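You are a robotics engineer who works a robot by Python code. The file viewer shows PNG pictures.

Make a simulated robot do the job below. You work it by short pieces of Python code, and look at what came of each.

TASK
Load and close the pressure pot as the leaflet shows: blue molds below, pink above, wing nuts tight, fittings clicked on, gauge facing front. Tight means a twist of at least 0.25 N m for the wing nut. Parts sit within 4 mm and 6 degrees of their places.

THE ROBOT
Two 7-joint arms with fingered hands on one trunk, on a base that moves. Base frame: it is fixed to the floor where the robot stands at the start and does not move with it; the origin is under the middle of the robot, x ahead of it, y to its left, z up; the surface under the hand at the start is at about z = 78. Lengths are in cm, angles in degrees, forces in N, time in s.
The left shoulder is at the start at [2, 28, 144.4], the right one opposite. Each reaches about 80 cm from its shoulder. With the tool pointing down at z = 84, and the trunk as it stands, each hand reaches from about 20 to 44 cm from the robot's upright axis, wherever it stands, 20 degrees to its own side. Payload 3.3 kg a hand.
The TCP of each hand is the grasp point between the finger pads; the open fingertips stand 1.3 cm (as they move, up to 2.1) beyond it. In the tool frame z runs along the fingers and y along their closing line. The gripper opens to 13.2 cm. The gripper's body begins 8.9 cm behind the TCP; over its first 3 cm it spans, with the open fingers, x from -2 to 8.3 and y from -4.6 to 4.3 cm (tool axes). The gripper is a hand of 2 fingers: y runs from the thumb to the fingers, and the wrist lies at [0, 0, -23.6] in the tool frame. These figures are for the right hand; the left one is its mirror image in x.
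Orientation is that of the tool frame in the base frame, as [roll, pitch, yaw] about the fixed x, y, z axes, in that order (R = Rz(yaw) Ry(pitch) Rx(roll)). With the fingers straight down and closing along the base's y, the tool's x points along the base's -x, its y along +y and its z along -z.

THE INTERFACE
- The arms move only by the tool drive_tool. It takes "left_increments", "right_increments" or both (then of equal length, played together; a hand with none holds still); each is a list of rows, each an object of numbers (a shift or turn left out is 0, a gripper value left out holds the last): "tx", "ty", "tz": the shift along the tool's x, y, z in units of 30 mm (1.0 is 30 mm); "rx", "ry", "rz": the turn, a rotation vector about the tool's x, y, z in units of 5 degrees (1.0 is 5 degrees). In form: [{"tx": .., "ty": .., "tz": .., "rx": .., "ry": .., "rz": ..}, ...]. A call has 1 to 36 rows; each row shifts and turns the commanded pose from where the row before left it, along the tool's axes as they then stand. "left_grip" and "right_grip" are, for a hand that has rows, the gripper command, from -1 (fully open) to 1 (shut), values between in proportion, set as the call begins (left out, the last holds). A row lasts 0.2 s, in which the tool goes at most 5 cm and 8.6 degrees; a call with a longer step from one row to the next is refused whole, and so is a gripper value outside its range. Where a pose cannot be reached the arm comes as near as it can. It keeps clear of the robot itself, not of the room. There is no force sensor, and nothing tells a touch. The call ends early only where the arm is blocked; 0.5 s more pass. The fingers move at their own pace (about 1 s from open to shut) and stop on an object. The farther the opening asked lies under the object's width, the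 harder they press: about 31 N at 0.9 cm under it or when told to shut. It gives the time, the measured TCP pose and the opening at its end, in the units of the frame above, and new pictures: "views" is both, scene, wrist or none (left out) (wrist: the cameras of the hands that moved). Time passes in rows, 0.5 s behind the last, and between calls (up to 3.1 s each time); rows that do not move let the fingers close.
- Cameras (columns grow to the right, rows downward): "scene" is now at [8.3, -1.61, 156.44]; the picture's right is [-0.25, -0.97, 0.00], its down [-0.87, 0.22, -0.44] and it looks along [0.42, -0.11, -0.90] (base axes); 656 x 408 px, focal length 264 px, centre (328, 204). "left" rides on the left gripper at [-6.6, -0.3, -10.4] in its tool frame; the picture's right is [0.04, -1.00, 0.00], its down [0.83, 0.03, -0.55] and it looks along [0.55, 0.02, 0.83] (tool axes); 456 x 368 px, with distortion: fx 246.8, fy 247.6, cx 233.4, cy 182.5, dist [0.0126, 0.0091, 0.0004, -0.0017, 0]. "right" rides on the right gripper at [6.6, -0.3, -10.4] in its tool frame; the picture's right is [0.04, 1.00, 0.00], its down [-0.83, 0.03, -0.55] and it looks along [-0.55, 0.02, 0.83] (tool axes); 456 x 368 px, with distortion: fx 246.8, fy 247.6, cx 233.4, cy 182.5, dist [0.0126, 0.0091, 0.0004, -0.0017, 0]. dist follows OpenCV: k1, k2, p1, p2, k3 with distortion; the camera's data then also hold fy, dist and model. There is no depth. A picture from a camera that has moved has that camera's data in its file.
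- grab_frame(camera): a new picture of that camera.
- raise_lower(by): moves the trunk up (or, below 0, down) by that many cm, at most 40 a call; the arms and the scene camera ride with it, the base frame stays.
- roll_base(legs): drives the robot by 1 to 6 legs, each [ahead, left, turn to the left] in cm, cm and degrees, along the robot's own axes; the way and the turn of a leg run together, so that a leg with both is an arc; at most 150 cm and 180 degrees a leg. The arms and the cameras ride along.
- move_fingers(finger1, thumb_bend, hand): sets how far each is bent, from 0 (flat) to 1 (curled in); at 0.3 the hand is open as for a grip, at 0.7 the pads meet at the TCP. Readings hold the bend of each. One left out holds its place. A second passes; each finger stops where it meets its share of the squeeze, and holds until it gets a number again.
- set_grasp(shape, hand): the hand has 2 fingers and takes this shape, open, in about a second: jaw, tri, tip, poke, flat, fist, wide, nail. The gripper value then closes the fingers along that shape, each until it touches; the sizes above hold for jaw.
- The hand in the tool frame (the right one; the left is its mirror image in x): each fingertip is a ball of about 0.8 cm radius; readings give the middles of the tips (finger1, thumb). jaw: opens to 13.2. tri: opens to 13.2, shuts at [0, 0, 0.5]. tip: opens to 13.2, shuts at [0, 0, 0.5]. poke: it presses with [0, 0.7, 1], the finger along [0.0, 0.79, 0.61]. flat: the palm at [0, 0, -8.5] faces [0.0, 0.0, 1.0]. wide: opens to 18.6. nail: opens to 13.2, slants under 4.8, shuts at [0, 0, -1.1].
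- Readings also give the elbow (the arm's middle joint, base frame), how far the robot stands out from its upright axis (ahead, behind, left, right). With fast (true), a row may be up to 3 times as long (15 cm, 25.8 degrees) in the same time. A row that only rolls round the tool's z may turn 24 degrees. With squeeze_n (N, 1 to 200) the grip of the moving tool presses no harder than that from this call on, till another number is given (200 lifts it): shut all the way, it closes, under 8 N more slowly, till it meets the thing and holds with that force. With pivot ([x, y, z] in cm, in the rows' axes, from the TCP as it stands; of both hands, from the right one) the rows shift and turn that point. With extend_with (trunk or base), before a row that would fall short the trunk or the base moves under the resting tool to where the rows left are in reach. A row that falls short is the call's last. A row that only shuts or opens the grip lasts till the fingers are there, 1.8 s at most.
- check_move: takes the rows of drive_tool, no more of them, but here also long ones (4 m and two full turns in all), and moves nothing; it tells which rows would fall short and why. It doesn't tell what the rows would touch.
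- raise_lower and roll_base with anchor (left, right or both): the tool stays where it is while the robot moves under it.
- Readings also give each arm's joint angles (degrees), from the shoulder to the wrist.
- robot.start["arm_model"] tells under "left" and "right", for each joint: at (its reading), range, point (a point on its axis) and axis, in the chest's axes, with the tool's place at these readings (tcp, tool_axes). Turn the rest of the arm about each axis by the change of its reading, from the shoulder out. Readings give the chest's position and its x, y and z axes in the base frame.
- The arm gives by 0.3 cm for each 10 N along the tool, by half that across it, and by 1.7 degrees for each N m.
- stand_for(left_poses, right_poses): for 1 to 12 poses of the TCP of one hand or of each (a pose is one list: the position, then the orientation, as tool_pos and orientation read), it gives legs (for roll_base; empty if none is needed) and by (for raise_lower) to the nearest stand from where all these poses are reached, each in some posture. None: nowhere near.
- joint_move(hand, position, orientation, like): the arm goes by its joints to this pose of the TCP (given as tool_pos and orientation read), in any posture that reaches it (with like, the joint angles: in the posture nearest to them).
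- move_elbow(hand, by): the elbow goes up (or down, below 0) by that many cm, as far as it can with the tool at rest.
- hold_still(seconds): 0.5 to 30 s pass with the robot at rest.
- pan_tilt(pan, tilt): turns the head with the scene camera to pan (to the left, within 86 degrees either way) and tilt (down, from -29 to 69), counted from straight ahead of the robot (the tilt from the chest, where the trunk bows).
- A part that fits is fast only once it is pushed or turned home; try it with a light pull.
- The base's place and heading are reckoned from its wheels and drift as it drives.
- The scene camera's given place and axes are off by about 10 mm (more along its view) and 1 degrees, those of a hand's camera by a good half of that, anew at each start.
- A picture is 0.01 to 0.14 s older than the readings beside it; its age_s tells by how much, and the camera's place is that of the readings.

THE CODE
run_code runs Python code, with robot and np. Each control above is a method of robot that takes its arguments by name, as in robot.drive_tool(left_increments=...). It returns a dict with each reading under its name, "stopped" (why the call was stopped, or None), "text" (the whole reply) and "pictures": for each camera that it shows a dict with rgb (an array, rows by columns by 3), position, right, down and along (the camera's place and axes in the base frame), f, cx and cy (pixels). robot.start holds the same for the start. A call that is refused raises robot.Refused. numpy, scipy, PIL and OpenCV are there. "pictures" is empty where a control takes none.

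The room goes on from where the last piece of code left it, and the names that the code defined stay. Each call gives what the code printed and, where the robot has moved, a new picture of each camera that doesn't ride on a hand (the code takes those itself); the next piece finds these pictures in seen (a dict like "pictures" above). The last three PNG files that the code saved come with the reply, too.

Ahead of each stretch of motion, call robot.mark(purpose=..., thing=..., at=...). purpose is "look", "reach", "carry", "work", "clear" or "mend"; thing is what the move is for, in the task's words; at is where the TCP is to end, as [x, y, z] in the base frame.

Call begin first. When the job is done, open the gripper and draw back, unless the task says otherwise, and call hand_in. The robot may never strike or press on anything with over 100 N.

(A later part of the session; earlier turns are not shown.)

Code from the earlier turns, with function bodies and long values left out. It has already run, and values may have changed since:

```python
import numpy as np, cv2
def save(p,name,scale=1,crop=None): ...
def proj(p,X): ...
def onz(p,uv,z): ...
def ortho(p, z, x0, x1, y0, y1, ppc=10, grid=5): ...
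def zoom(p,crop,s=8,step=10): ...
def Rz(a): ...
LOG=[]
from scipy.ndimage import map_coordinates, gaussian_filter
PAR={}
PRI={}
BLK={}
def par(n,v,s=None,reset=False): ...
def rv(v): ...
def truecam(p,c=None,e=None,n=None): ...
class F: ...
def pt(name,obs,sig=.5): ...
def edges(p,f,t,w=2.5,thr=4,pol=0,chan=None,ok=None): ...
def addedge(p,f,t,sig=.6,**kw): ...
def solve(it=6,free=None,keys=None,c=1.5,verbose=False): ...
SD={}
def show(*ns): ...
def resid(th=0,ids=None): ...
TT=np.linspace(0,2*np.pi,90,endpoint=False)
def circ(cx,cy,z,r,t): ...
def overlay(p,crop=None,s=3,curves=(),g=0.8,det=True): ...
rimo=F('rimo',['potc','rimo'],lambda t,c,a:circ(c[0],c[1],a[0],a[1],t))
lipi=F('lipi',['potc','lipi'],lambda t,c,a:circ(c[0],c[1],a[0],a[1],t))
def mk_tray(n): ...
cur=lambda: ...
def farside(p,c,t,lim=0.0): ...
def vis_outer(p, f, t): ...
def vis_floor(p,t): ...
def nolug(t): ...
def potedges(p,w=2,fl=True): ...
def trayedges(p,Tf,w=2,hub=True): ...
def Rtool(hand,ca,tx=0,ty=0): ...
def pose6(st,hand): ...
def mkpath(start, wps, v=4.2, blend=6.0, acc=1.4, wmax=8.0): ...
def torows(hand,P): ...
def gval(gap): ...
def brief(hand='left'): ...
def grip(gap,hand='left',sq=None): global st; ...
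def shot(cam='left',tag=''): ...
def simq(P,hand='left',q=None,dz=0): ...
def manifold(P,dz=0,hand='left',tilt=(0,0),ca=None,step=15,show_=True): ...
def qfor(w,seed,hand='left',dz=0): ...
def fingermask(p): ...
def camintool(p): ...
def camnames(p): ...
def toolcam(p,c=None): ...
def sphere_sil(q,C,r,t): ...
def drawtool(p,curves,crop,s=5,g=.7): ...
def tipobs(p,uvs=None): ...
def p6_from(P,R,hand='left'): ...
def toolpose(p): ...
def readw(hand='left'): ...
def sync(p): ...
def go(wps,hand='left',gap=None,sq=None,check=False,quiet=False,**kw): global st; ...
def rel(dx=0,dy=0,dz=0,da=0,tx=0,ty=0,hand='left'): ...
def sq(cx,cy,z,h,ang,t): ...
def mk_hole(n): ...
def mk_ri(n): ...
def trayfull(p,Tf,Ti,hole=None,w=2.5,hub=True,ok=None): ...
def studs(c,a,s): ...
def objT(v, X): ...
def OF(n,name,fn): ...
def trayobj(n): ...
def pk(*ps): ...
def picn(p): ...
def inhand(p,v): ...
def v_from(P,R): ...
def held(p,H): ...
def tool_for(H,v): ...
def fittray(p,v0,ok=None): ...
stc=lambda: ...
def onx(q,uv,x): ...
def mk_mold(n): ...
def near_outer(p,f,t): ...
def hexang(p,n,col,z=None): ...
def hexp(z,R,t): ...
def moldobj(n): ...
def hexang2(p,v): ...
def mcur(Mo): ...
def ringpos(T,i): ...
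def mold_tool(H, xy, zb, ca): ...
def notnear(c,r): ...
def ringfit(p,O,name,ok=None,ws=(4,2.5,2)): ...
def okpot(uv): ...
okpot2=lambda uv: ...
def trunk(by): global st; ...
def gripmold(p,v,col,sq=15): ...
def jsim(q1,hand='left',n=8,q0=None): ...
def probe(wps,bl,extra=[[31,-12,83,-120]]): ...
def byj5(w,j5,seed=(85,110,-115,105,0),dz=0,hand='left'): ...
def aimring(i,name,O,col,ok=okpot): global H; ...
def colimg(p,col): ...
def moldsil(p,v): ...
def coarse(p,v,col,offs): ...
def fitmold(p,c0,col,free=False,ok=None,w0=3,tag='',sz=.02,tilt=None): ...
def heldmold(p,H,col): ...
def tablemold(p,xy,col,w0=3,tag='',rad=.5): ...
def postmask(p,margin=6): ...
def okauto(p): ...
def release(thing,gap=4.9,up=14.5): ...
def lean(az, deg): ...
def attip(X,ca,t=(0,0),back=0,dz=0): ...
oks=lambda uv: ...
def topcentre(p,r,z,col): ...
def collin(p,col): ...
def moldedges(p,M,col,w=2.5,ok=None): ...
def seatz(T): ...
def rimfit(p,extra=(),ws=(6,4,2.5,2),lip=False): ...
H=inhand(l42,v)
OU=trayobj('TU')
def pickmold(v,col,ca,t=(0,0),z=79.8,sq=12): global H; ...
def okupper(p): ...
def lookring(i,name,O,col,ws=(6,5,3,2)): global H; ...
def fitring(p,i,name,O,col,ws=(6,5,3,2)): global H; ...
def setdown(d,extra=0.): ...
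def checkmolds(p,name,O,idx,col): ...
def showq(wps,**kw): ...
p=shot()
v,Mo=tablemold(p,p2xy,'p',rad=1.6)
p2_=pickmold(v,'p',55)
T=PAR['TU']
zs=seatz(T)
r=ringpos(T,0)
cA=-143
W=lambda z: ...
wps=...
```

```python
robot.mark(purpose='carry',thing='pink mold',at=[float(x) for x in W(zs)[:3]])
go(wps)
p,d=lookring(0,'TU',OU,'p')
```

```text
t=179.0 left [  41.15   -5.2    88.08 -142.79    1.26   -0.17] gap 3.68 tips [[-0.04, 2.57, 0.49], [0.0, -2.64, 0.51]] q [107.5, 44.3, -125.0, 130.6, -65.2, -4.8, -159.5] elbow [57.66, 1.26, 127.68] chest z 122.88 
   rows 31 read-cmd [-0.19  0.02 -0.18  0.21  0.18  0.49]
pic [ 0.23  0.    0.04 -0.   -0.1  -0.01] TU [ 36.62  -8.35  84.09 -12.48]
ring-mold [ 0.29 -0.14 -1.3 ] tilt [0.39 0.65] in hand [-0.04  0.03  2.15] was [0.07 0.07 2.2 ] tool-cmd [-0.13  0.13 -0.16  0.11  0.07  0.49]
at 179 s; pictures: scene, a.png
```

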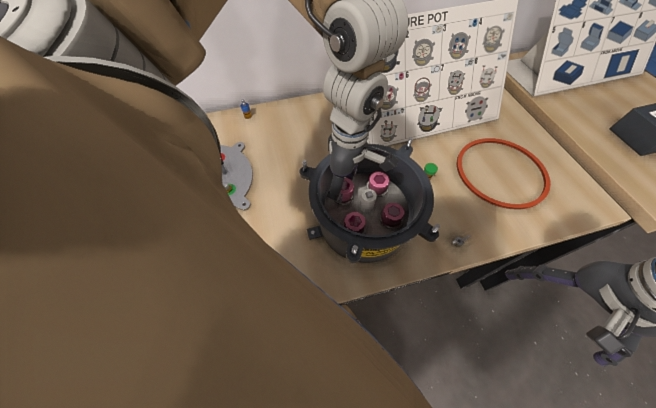

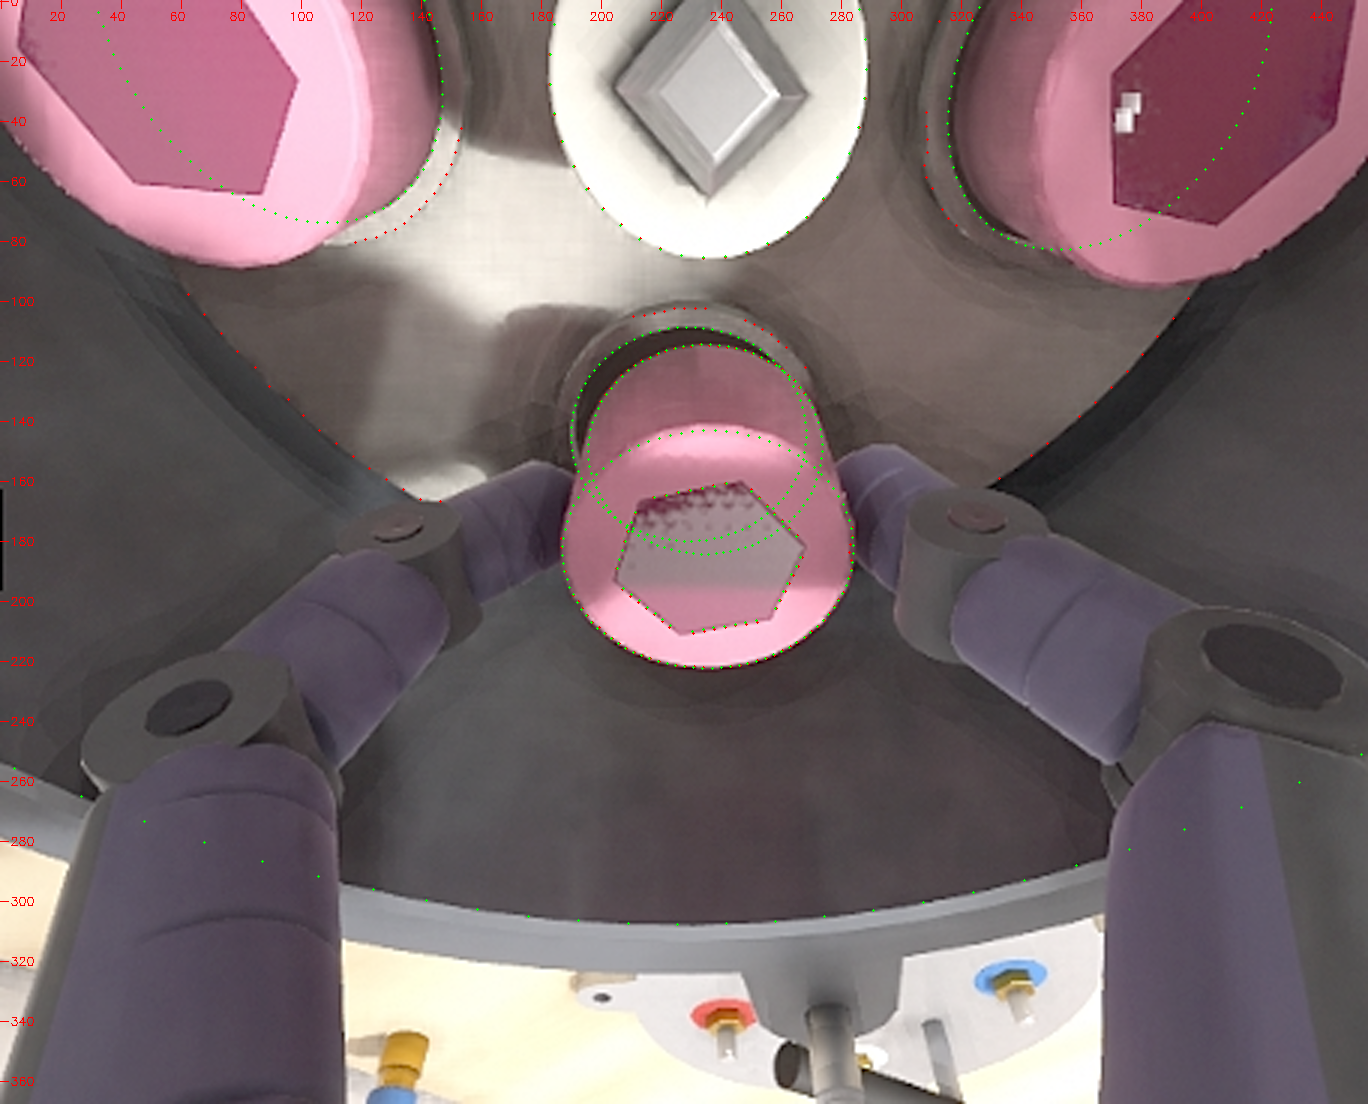

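```python
sync(p)
e=np.array([np.cos(np.radians(cA)),np.sin(np.radians(cA)),0])
setdown(d+0.09*e)
p,d=lookring(0,'TU',OU,'p'); brief()
```

```text
sync: seen-cmd [-0.13  0.13 -0.16  0.11  0.07  0.49]  read-cmd [-0.19  0.02 -0.18  0.21  0.18  0.49]
   rows 3 read-cmd [ 0.03 -0.17  0.13  0.2  -0.06 -0.12]
pic [ 0.09  0.07  0.01  0.08 -0.04  0.03] TU [ 36.61  -8.33  84.08 -12.51]
ring-mold [ 0.02  0.04 -0.01] tilt [1.23 0.36] in hand [0.04 0.02 2.21] was [-0.04  0.03  2.15] tool-cmd [-0.01 -0.04  0.06  0.18 -0.02 -0.05]
t=179.9 left [  41.46   -5.45   86.94 -142.69    1.1    -0.29] gap 3.61 tips [[-0.04, 2.57, 0.49], [0.0, -2.64, 0.51]] q [105.3, 44.2, -125.6, 128.6, -64.1, -6.6, -161.4] elbow [57.49, 1.05, 126.8] chest z 122.88
at 180 s; pictures: scene, a.png
```

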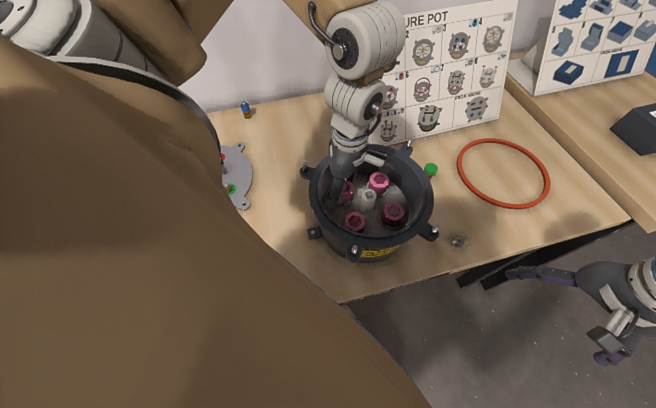

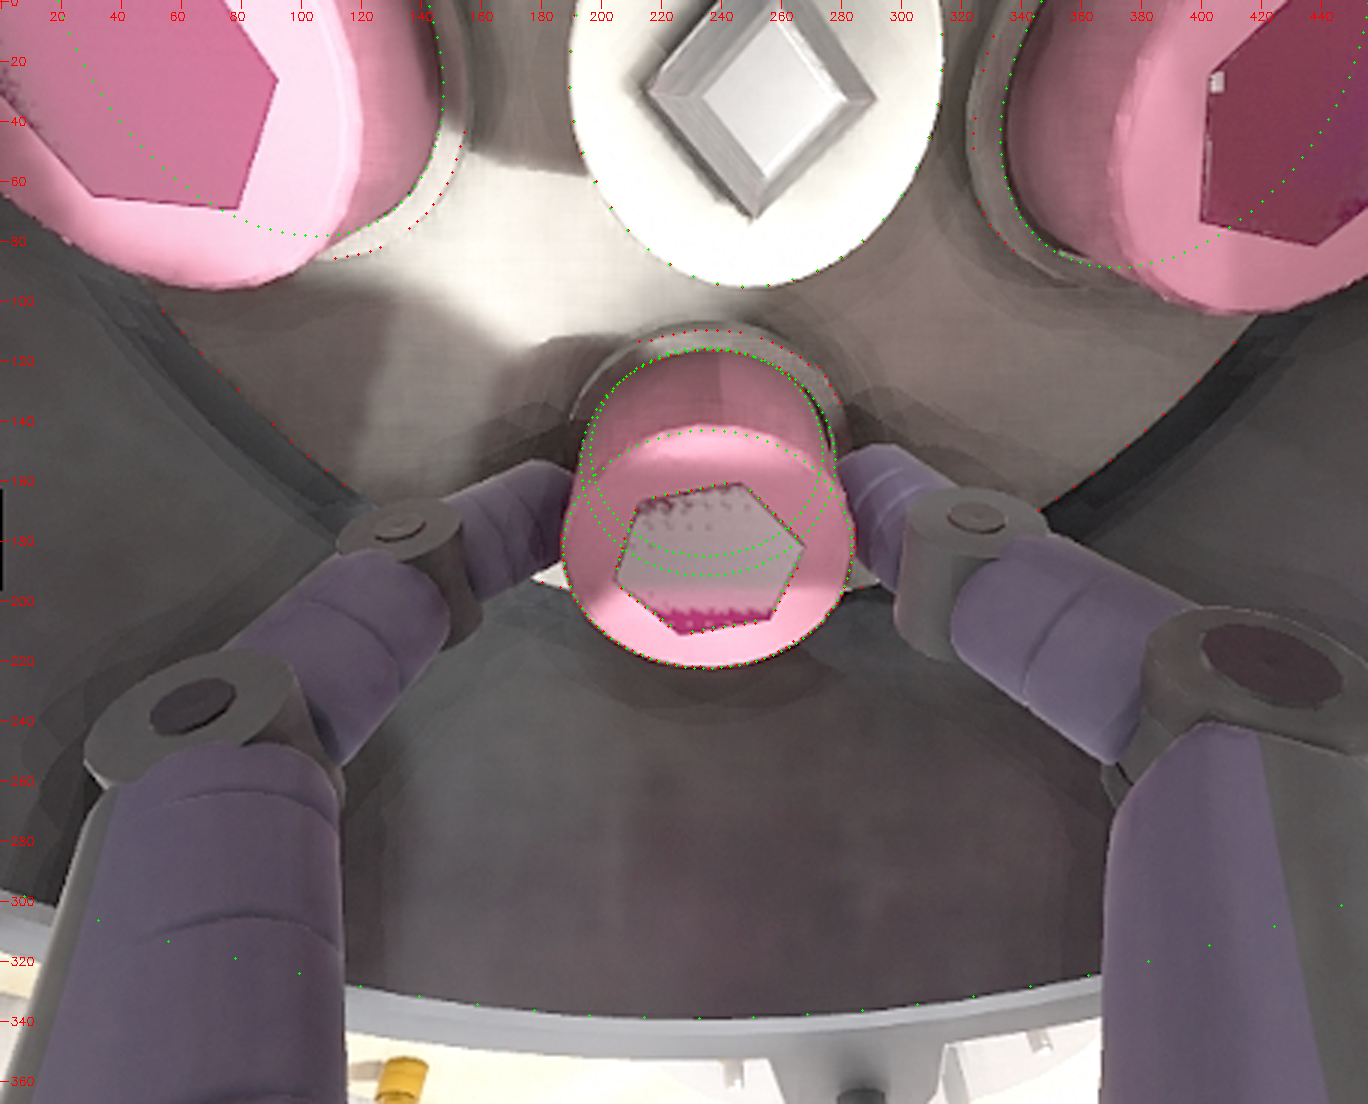

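```python
sync(p)
release('pink mold',4.9,10.6)
p=shot(); cv=checkmolds(p,'TU',OU,[0],'p'); sync(p)
save(overlay(p,None,2,curves=cv,g=.7),'a.png')
ps=shot('scene'); print(picn(ps),ps['id'])
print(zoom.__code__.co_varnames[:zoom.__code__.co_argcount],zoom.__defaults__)
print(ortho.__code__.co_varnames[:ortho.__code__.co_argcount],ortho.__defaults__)
save(zoom(ps,(280,120,580,280),4),'b.png')
```

```text
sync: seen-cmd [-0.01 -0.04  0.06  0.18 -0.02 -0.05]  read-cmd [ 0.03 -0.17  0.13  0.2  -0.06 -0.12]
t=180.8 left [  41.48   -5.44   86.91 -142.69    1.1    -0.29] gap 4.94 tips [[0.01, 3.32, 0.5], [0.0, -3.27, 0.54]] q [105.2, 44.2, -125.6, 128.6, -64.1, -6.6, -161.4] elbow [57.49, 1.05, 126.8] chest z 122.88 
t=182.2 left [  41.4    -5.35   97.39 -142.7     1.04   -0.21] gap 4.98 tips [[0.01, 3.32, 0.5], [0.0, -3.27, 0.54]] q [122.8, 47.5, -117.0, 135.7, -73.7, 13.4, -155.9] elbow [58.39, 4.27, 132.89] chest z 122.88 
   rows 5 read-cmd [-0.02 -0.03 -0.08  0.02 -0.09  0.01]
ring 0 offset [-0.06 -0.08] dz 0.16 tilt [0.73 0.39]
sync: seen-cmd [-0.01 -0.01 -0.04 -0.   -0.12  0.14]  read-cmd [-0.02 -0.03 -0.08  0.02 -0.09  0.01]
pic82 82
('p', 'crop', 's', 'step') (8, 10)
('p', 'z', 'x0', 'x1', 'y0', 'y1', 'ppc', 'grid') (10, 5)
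at 182 s; pictures: scene, a.png, b.png
```

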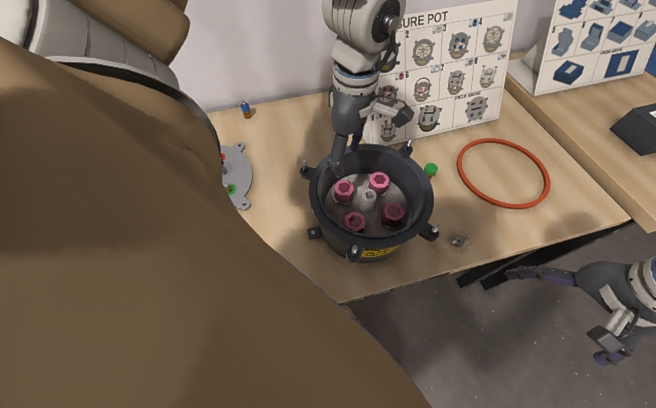

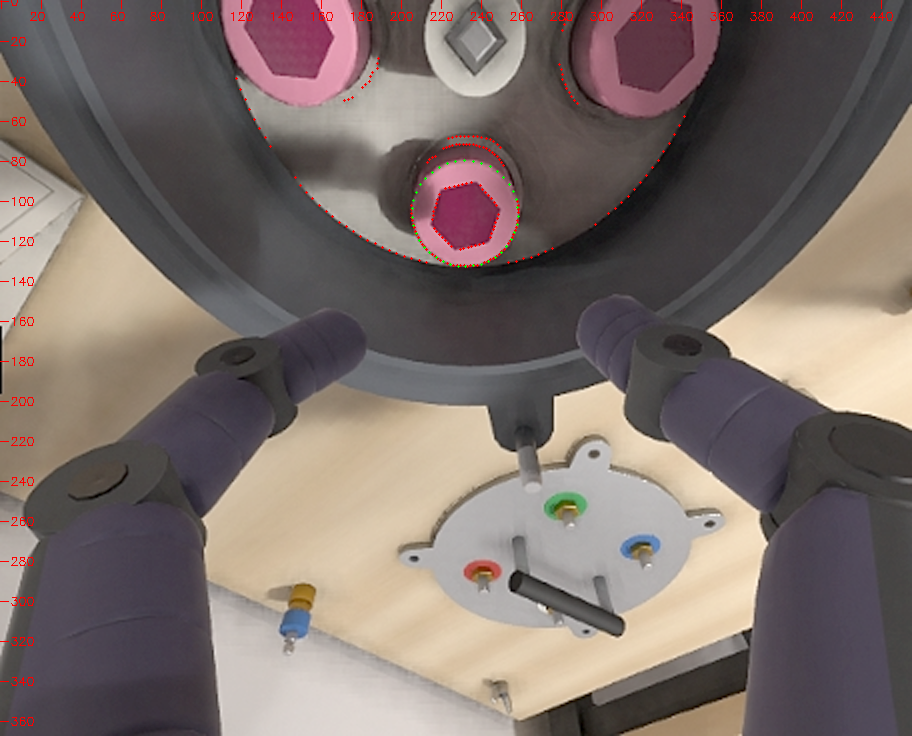

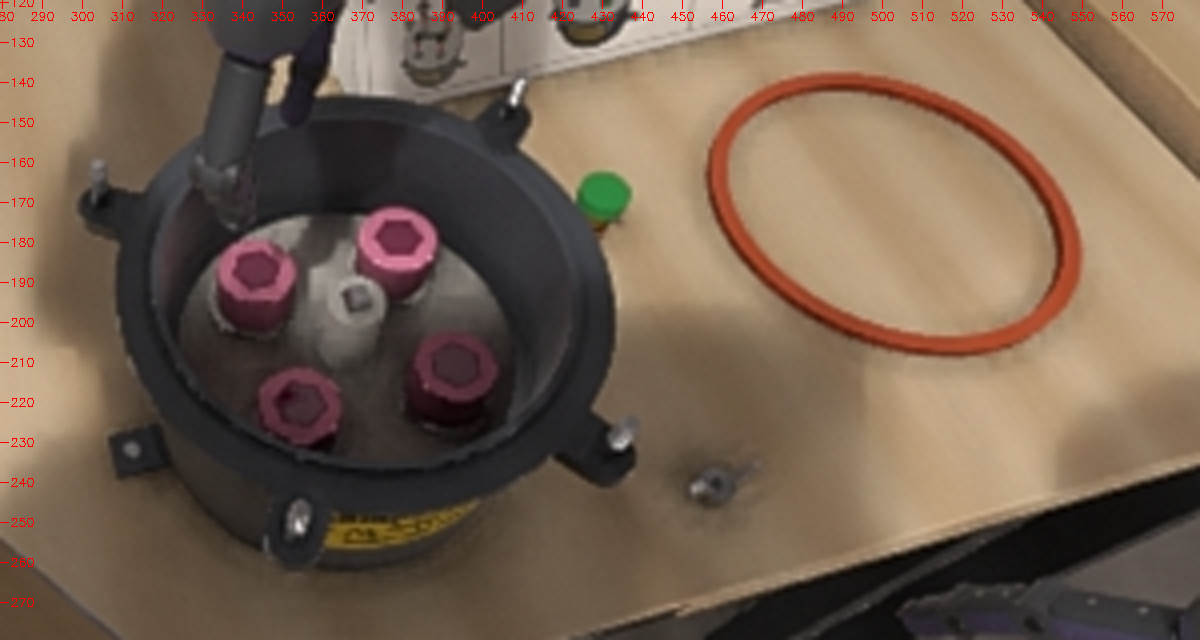

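```python
GC=np.array([30.5,-50,78.5])
cands=[]
for p in LOG:
    camnames(p); q=truecam(p); X=circ(*GC,11.5,TT); 
    dep=(X-q['position'])@q['along']
    uv=proj(q,X); Hh,Ww=p['rgb'].shape[:2]
    ok=(dep>1)&(uv[:,0]>0)&(uv[:,0]<Ww)&(uv[:,1]>0)&(uv[:,1]<Hh)
    if ok.sum()>10:
        im=np.asarray(p['rgb']).astype(int); red=((im[...,0]-im[...,1]>70)&(im[...,1]-im[...,2]>10)&(im[...,0]>2*im[...,1]*.85))
        red=cv2.dilate(red.astype(np.uint8),np.ones((9,9),np.uint8))
        n=red[uv[ok,1].astype(int),uv[ok,0].astype(int)].sum()
        if n>10: cands.append(p); print(p['id'],p['cam'],p['epoch'],np.round(q['position'],1),ok.sum(),n,'mindist %.1f'%np.linalg.norm(X-q['position'],axis=1).min())
```

```text
0 scene 0 [  8.6  -2.9 155.5] 90 53 mindist 87.0
3 scene 1 [ 14.3  12.6 156.1] 90 43 mindist 94.1
5 right 1 [  3.3 -15.2 123. ] 90 25 mindist 55.2
7 scene 1 [ 14.4  12.7 156.3] 90 37 mindist 94.3
12 left 1 [ 42.4  -7.3 106.9] 19 12 mindist 43.4
13 scene 1 [ 14.4  12.6 156.2] 90 38 mindist 94.2
22 scene 1 [ 14.5  12.5 134.1] 90 68 mindist 76.8
41 scene 1 [ 14.4  12.1 134.2] 90 68 mindist 76.6
43 scene 1 [ 14.3  12.1 134.2] 90 68 mindist 76.7
44 left 1 [ 36.2  -7.5 105.2] 75 29 mindist 41.2
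45 scene 1 [ 14.4  12.1 133.9] 90 69 mindist 76.4
48 left 1 [ 36.6  -8.  106.4] 76 28 mindist 41.7
52 left 1 [ 37.8  -2.6 105.3] 90 64 mindist 45.2
54 left 1 [ 37.8  -2.6 106.6] 90 63 mindist 46.0
55 left 1 [ 27.7 -22.4  95.1] 90 27 mindist 23.2
56 left 1 [ 27.8 -22.   89.8] 39 15 mindist 20.1
57 left 1 [ 27.8 -22.3  89.7] 39 15 mindist 19.8
58 left 1 [ 27.8 -22.3  89.7] 39 14 mindist 19.8
62 left 1 [ 30.3   1.7 106.1] 90 28 mindist 48.7
68 left 1 [ 35.9  -6.7 106. ] 81 30 mindist 42.2
75 left 1 [ 37.1  -8.3 106.6] 49 11 mindist 41.7
82 scene 1 [ 14.4  12.2 134.6] 90 68 mindist 77.0
at 182 s; pictures: none, as the robot has not moved
```

```python
cv=[circ(30.5,-50,78.8,11.5,TT)]
save(overlay(LOG[55],None,3,curves=cv,g=.8,det=False),'a.png')
save(overlay(LOG[56],None,3,curves=cv,g=.8,det=False),'b.png')
```

```text
at 182 s; pictures: a.png, b.png
```

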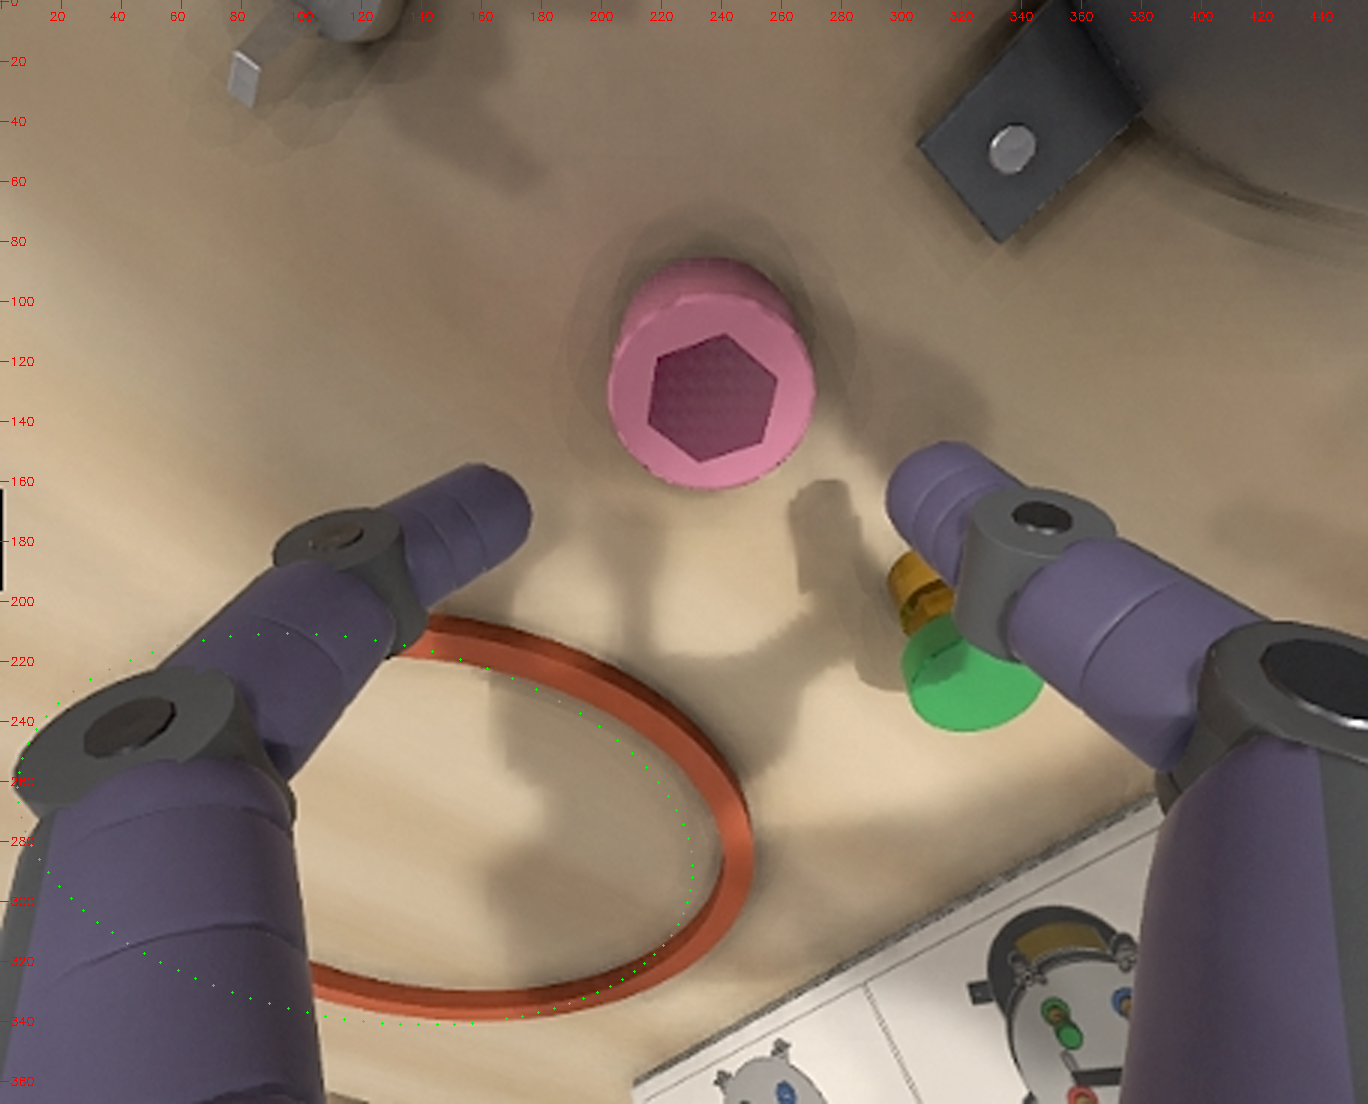

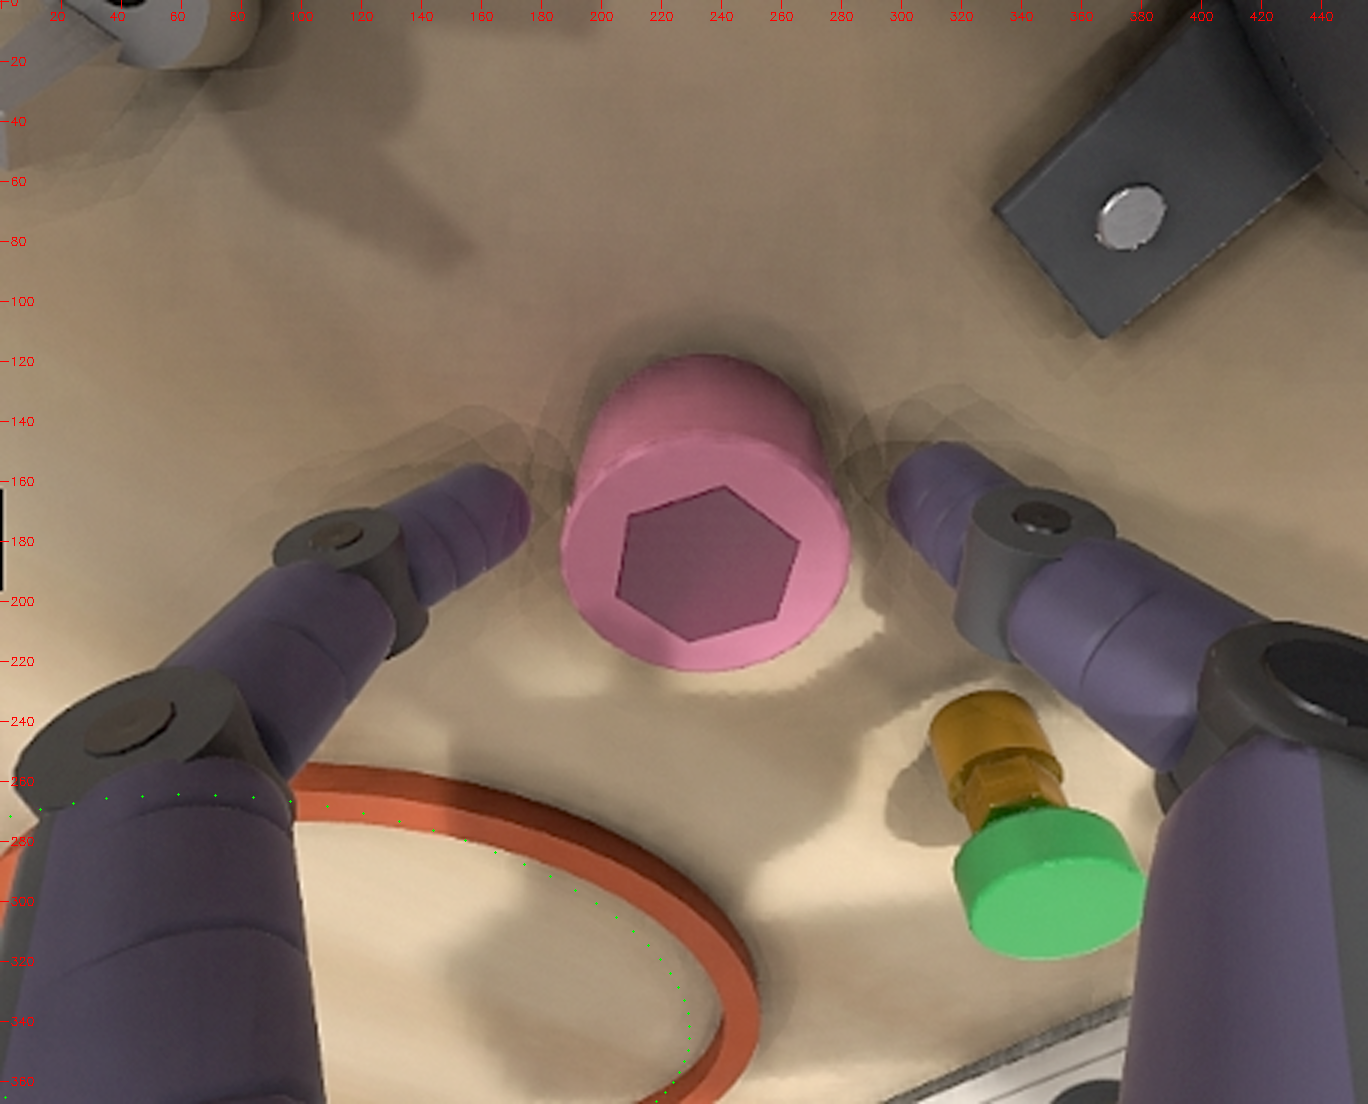

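```python
par('gdim',[10.6,11.6,.7],[1,1,.5],reset=True)
def gasobj(n):
    mk=lambda name,ri,zi:F(n+name,[n,'gdim'],lambda t,v,g:objT(v,circ(0,0,g[2]*zi,g[ri],t)))
    return {'ob':mk('ob',1,0),'ot':mk('ot',1,1),'ib':mk('ib',0,0),'it':mk('it',0,1)}
def redness(p):
    im=np.asarray(p['rgb']).astype(float); return (im[...,0]-im[...,1])/(im[...,0]+im[...,1]+10)
T180=np.linspace(0,2*np.pi,180,endpoint=False)
def gasedges(p,n,w=3,ok=None,crease=True,tt=T180):
    G=gasobj(n); q=truecam(p); v=PAR[n]; X=G['ot'](tt); nrm=X-objT(v,np.array([0,0,PAR['gdim'][2]])); nrm/=np.linalg.norm(nrm,axis=1)[:,None]
    dv=q['position']-X; dv/=np.linalg.norm(dv,axis=1)[:,None]; face=(dv*nrm).sum(1); front=((X-q['position'])@q['along'])>2
    rd=redness(p); Hh,Ww=rd.shape
    mid=proj(q,objT(v,circ(0,0,PAR['gdim'][2]*.7,PAR['gdim'][:2].mean(),tt)))
    rdd=cv2.dilate(rd.astype(np.float32),np.ones((int(w)|1,int(w)|1),np.uint8)); vis=front&(map_coordinates(rdd,[mid[:,1],mid[:,0]],order=1,mode='constant')>.25)
    # curves run counter-clockwise seen from above; normal nn points ... decide the polarity by testing
    def pol(f,t,outer):
        uv=proj(q,f(t[:1])); d=proj(q,f(t[:1]+1e-3))-uv; nn=np.array([-d[0,1],d[0,0]]); o=proj(q,objT(v,(f(t[:1])-v[:3])@(rv(np.radians([v[4],v[5],0.]))@Rz(v[3]))*[1.01,1.01,1]))-uv
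        s=np.sign(nn@o[0]); return -s if outer else s
    N=0
    for k,sel,outer in (('ob',face>0,1),('ot',face<=0,1),('ib',face<0,0),('it',face>=0,0)):
        t=tt[sel&vis]
        if len(t)>2: N+=addedge(p,G[k],t,w=w,thr=5,pol=pol(G[k],t,outer),chan=[1,-1,0],ok=ok,sig=.8)
        else: BLK.pop((p['id'],G[k].name,'e'),None)
    if crease:
        for k,sel in (('ot',face>.35),('it',face<-.35)):
            t=tt[sel&vis]; f=F(G[k].name+'c',G[k].names,G[k].fn)
            if len(t)>2: N+=addedge(p,f,t,w=1.5,thr=4,pol=pol(f,t,k=='ot'),chan=[1,0,0],ok=ok,sig=.6)
    return N
gcur=lambda n:[f(T180) for f in gasobj(n).values()]
# start from the close picture
p=LOG[55]; q=truecam(p); pts=onz(q,np.array([(160,213),(200,230),(235,258),(246,285),(235,313),(200,332),(160,336),(120,331)],float),78.6)[:,:2]
A=np.c_[2*pts,np.ones(len(pts))]; c=np.linalg.lstsq(A,(pts**2).sum(1),rcond=None)[0]; print(c[:2],np.sqrt(c[2]+c[:2]@c[:2]))
par('gas',[c[0],c[1],78.08,0,0,0],[2,2,.02,.001,.01,.01],reset=True)
gp=[LOG[i] for i in (55,56,58,52,54,62,68,48,44)]
gk=lambda:[k for k in BLK if k[1].startswith('gas')]
for w,ps_,cr in ((6,gp[:3],0),(4,gp[:3],0),(3,gp,0),(2,gp,1),(2,gp,1)):
    for p in ps_: gasedges(p,'gas',w,crease=cr)
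    solve(4,free=['gas','gdim'],keys=gk()); print(PAR['gas'][:3],PAR['gdim'],SD['gdim'])
for k in gk():
    r=BLK[k][1](*[PAR[n] for n in BLK[k][0]])*BLK[k][2]; print(k,len(r),'%.2f %.2f'%(np.median(np.abs(r)),np.median(r)),end=' | ')
save(overlay(LOG[55],(80,190,270,350),7,curves=gcur('gas')),'a.png')
save(overlay(LOG[56],(80,240,270,368),7,curves=gcur('gas')),'b.png')
```

```text
[ 32.49 -48.58] 10.898270258856678
[ 32.31 -48.59  78.1 ] [10.33 11.37  0.79] [0.02 0.02 0.02]
[ 32.31 -48.59  78.1 ] [10.34 11.36  0.8 ] [0.02 0.02 0.02]
[ 32.37 -48.83  78.  ] [10.44 11.49  0.72] [0.01 0.01 0.01]
[ 32.38 -48.79  78.02] [10.41 11.5   0.7 ] [0.01 0.01 0.01]
[ 32.38 -48.79  78.02] [10.41 11.5   0.7 ] [0.01 0.01 0.01]
(55, 'gasob', 'e') 28 0.55 -0.41 | (55, 'gasot', 'e') 65 0.13 -0.13 | (55, 'gasib', 'e') 66 0.36 0.32 | (55, 'gasit', 'e') 34 0.22 -0.22 | (56, 'gasob', 'e') 39 0.35 0.33 | (56, 'gasot', 'e') 14 0.36 0.36 | (56, 'gasib', 'e') 18 0.61 0.61 | (56, 'gasit', 'e') 43 0.98 0.98 | (58, 'gasob', 'e') 44 0.51 0.51 | (58, 'gasot', 'e') 14 0.12 0.08 | (58, 'gasib', 'e') 19 0.37 0.25 | (58, 'gasit', 'e') 46 1.14 1.14 | (52, 'gasob', 'e') 75 0.61 0.11 | (52, 'gasot', 'e') 104 0.16 0.12 | (52, 'gasib', 'e') 78 0.45 0.11 | (52, 'gasit', 'e') 76 0.61 -0.61 | (54, 'gasob', 'e') 75 0.61 -0.13 | (54, 'gasot', 'e') 104 0.13 -0.08 | (54, 'gasib', 'e') 82 0.29 0.05 | (54, 'gasit', 'e') 76 0.51 -0.51 | (62, 'gasob', 'e') 24 0.40 0.11 | (62, 'gasot', 'e') 44 0.80 0.80 | (62, 'gasib', 'e') 44 0.89 0.89 | (62, 'gasit', 'e') 32 1.27 -1.27 | (68, 'gasob', 'e') 37 0.45 -0.28 | (68, 'gasot', 'e') 50 0.17 -0.08 | (68, 'gasib', 'e') 18 0.45 -0.22 | (68, 'gasit', 'e') 32 0.17 -0.12 | (48, 'gasob', 'e') 34 0.33 0.00 | (48, 'gasot', 'e') 40 0.29 -0.29 | (48, 'gasib', 'e') 27 0.81 -0.81 | (48, 'gasit',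 'e') 27 0.23 -0.23 | (44, 'gasob', 'e') 36 0.25 -0.10 | (44, 'gasot', 'e') 36 0.56 -0.56 | (44, 'gasib', 'e') 24 0.68 -0.68 | (44, 'gasit', 'e') 30 0.10 -0.06 | (55, 'gasotc', 'e') 22 0.28 -0.28 | (55, 'gasitc', 'e') 53 0.10 -0.10 | (56, 'gasotc', 'e') 32 0.94 0.94 | (56, 'gasitc', 'e') 4 0.06 0.06 | (58, 'gasotc', 'e') 28 1.18 1.18 | (58, 'gasitc', 'e') 4 0.38 -0.38 | (52, 'gasotc', 'e') 52 0.71 -0.71 | (52, 'gasitc', 'e') 80 0.22 0.20 | (54, 'gasotc', 'e') 52 0.55 -0.55 | (54, 'gasitc', 'e') 80 0.14 0.07 | (62, 'gasotc', 'e') 18 1.41 -1.41 | (62, 'gasitc', 'e') 32 0.98 0.89 | (68, 'gasotc', 'e') 21 0.22 -0.22 | (68, 'gasitc', 'e') 18 0.11 -0.04 | (48, 'gasotc', 'e') 12 0.27 -0.27 | (48, 'gasitc', 'e') 10 0.16 -0.12 | (44, 'gasotc', 'e') 19 0.16 -0.16 | (44, 'gasitc', 'e') 14 0.19 0.19 |
at 182 s; pictures: a.png, b.png
```

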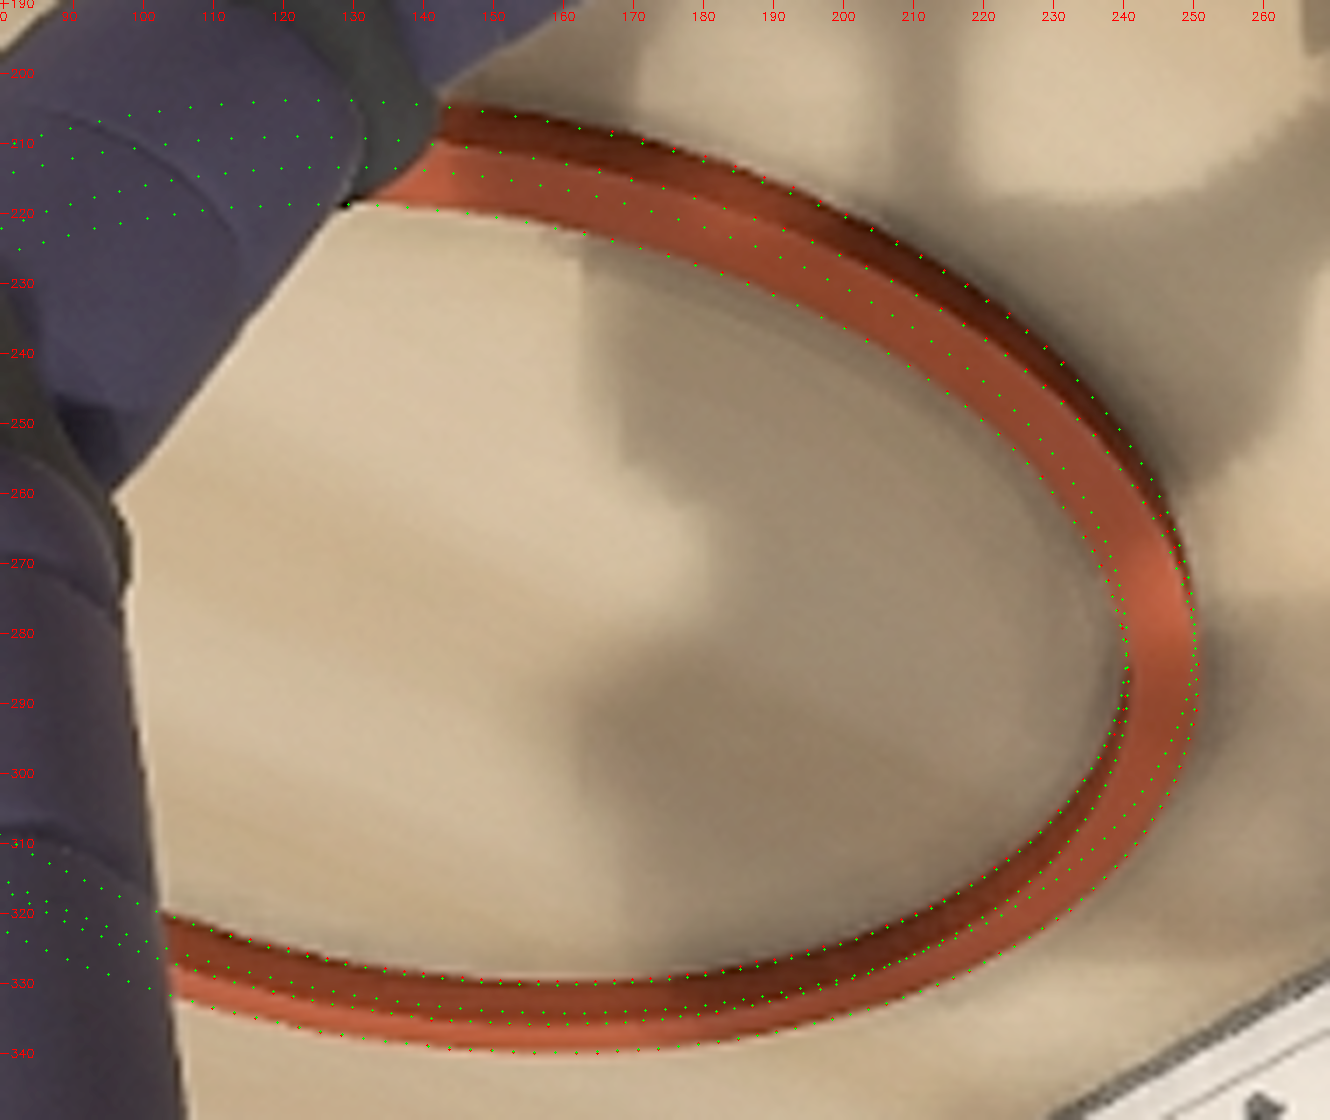

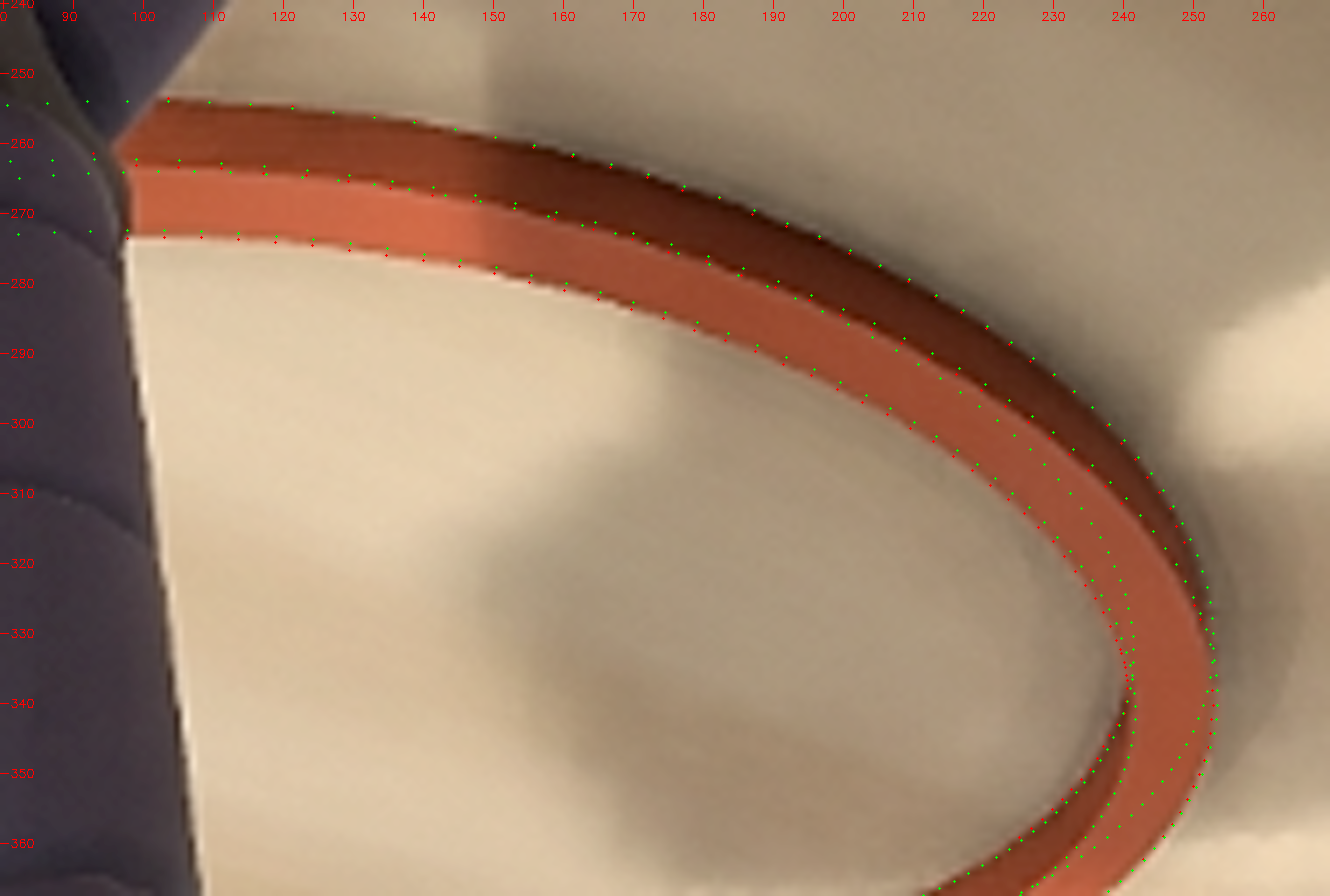

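```python
PRI['gas']=(np.array([32.3,-48.6,78.08,0,0,0]),np.array([2,2,.003,.001,.01,.01]))
for p in gp: PRI[picn(p)]=(np.zeros(6),np.array([.1,.1,.1,.1,.1,.1]))
ks=gk()+[k for k in pk(*gp) if not k[1].startswith('gas') and not k[1].startswith('m') and not k[1].startswith('o')]
for i in range(2):
    for p in gp: gasedges(p,'gas',2,crease=1)
    solve(4,free=['gas','gdim']+[picn(p) for p in gp],keys=gk()); print(PAR['gas'][:3],PAR['gdim'],SD['gdim'])
print([np.round(PAR[picn(p)],2) for p in gp])
show('lip','rim','stud')
p=LOG[81]; print(p['cam'])
c=PAR['potc']
save(overlay(p,(170,160,330,250),8,curves=[lipi(T180),circ(*c,91.85,10.3,T180),circ(*c,91.4,10.3,T180),rimo(T180)],g=.6,det=False),'a.png')
p=LOG[56]
save(overlay(LOG[75],(0,60,160,200),8,curves=[lipi(T180),circ(*c,91.85,10.3,T180),rimo(T180)],g=.6,det=False),'b.png')
```

```text
[ 32.35 -48.82  78.08] [10.46 11.54  0.74] [0.02 0.02 0.01]
[ 32.35 -48.81  78.08] [10.45 11.54  0.74] [0.02 0.02 0.01]
[array([ 0.  ,  0.03, -0.05,  0.07,  0.03,  0.02]), array([ 0.05, -0.01, -0.02,  0.08, -0.08, -0.03]), array([ 0.05, -0.05, -0.12, -0.  , -0.04, -0.03]), array([ 0.05,  0.1 ,  0.05,  0.04, -0.03,  0.01]), array([-0.02,  0.05,  0.03,  0.01,  0.05,  0.01]), array([-0.02,  0.03, -0.03,  0.02,  0.05,  0.03]), array([-0.06,  0.03,  0.04, -0.04, -0.01, -0.03]), array([ 0.03, -0.03, -0.01, -0.07,  0.01,  0.01]), array([ 0.05, -0.03, -0.04, -0.05, -0.  ,  0.  ])]
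rimo         [91.41 12.19] +- [0.06 0.02]
lipi         [91.83  9.97] +- [0.06 0.02]
stud         [ 94.37  13.78  55.12 148.01] +- [0.07 0.04 0.15 0.15]
left
at 182 s; pictures: a.png, b.png
```

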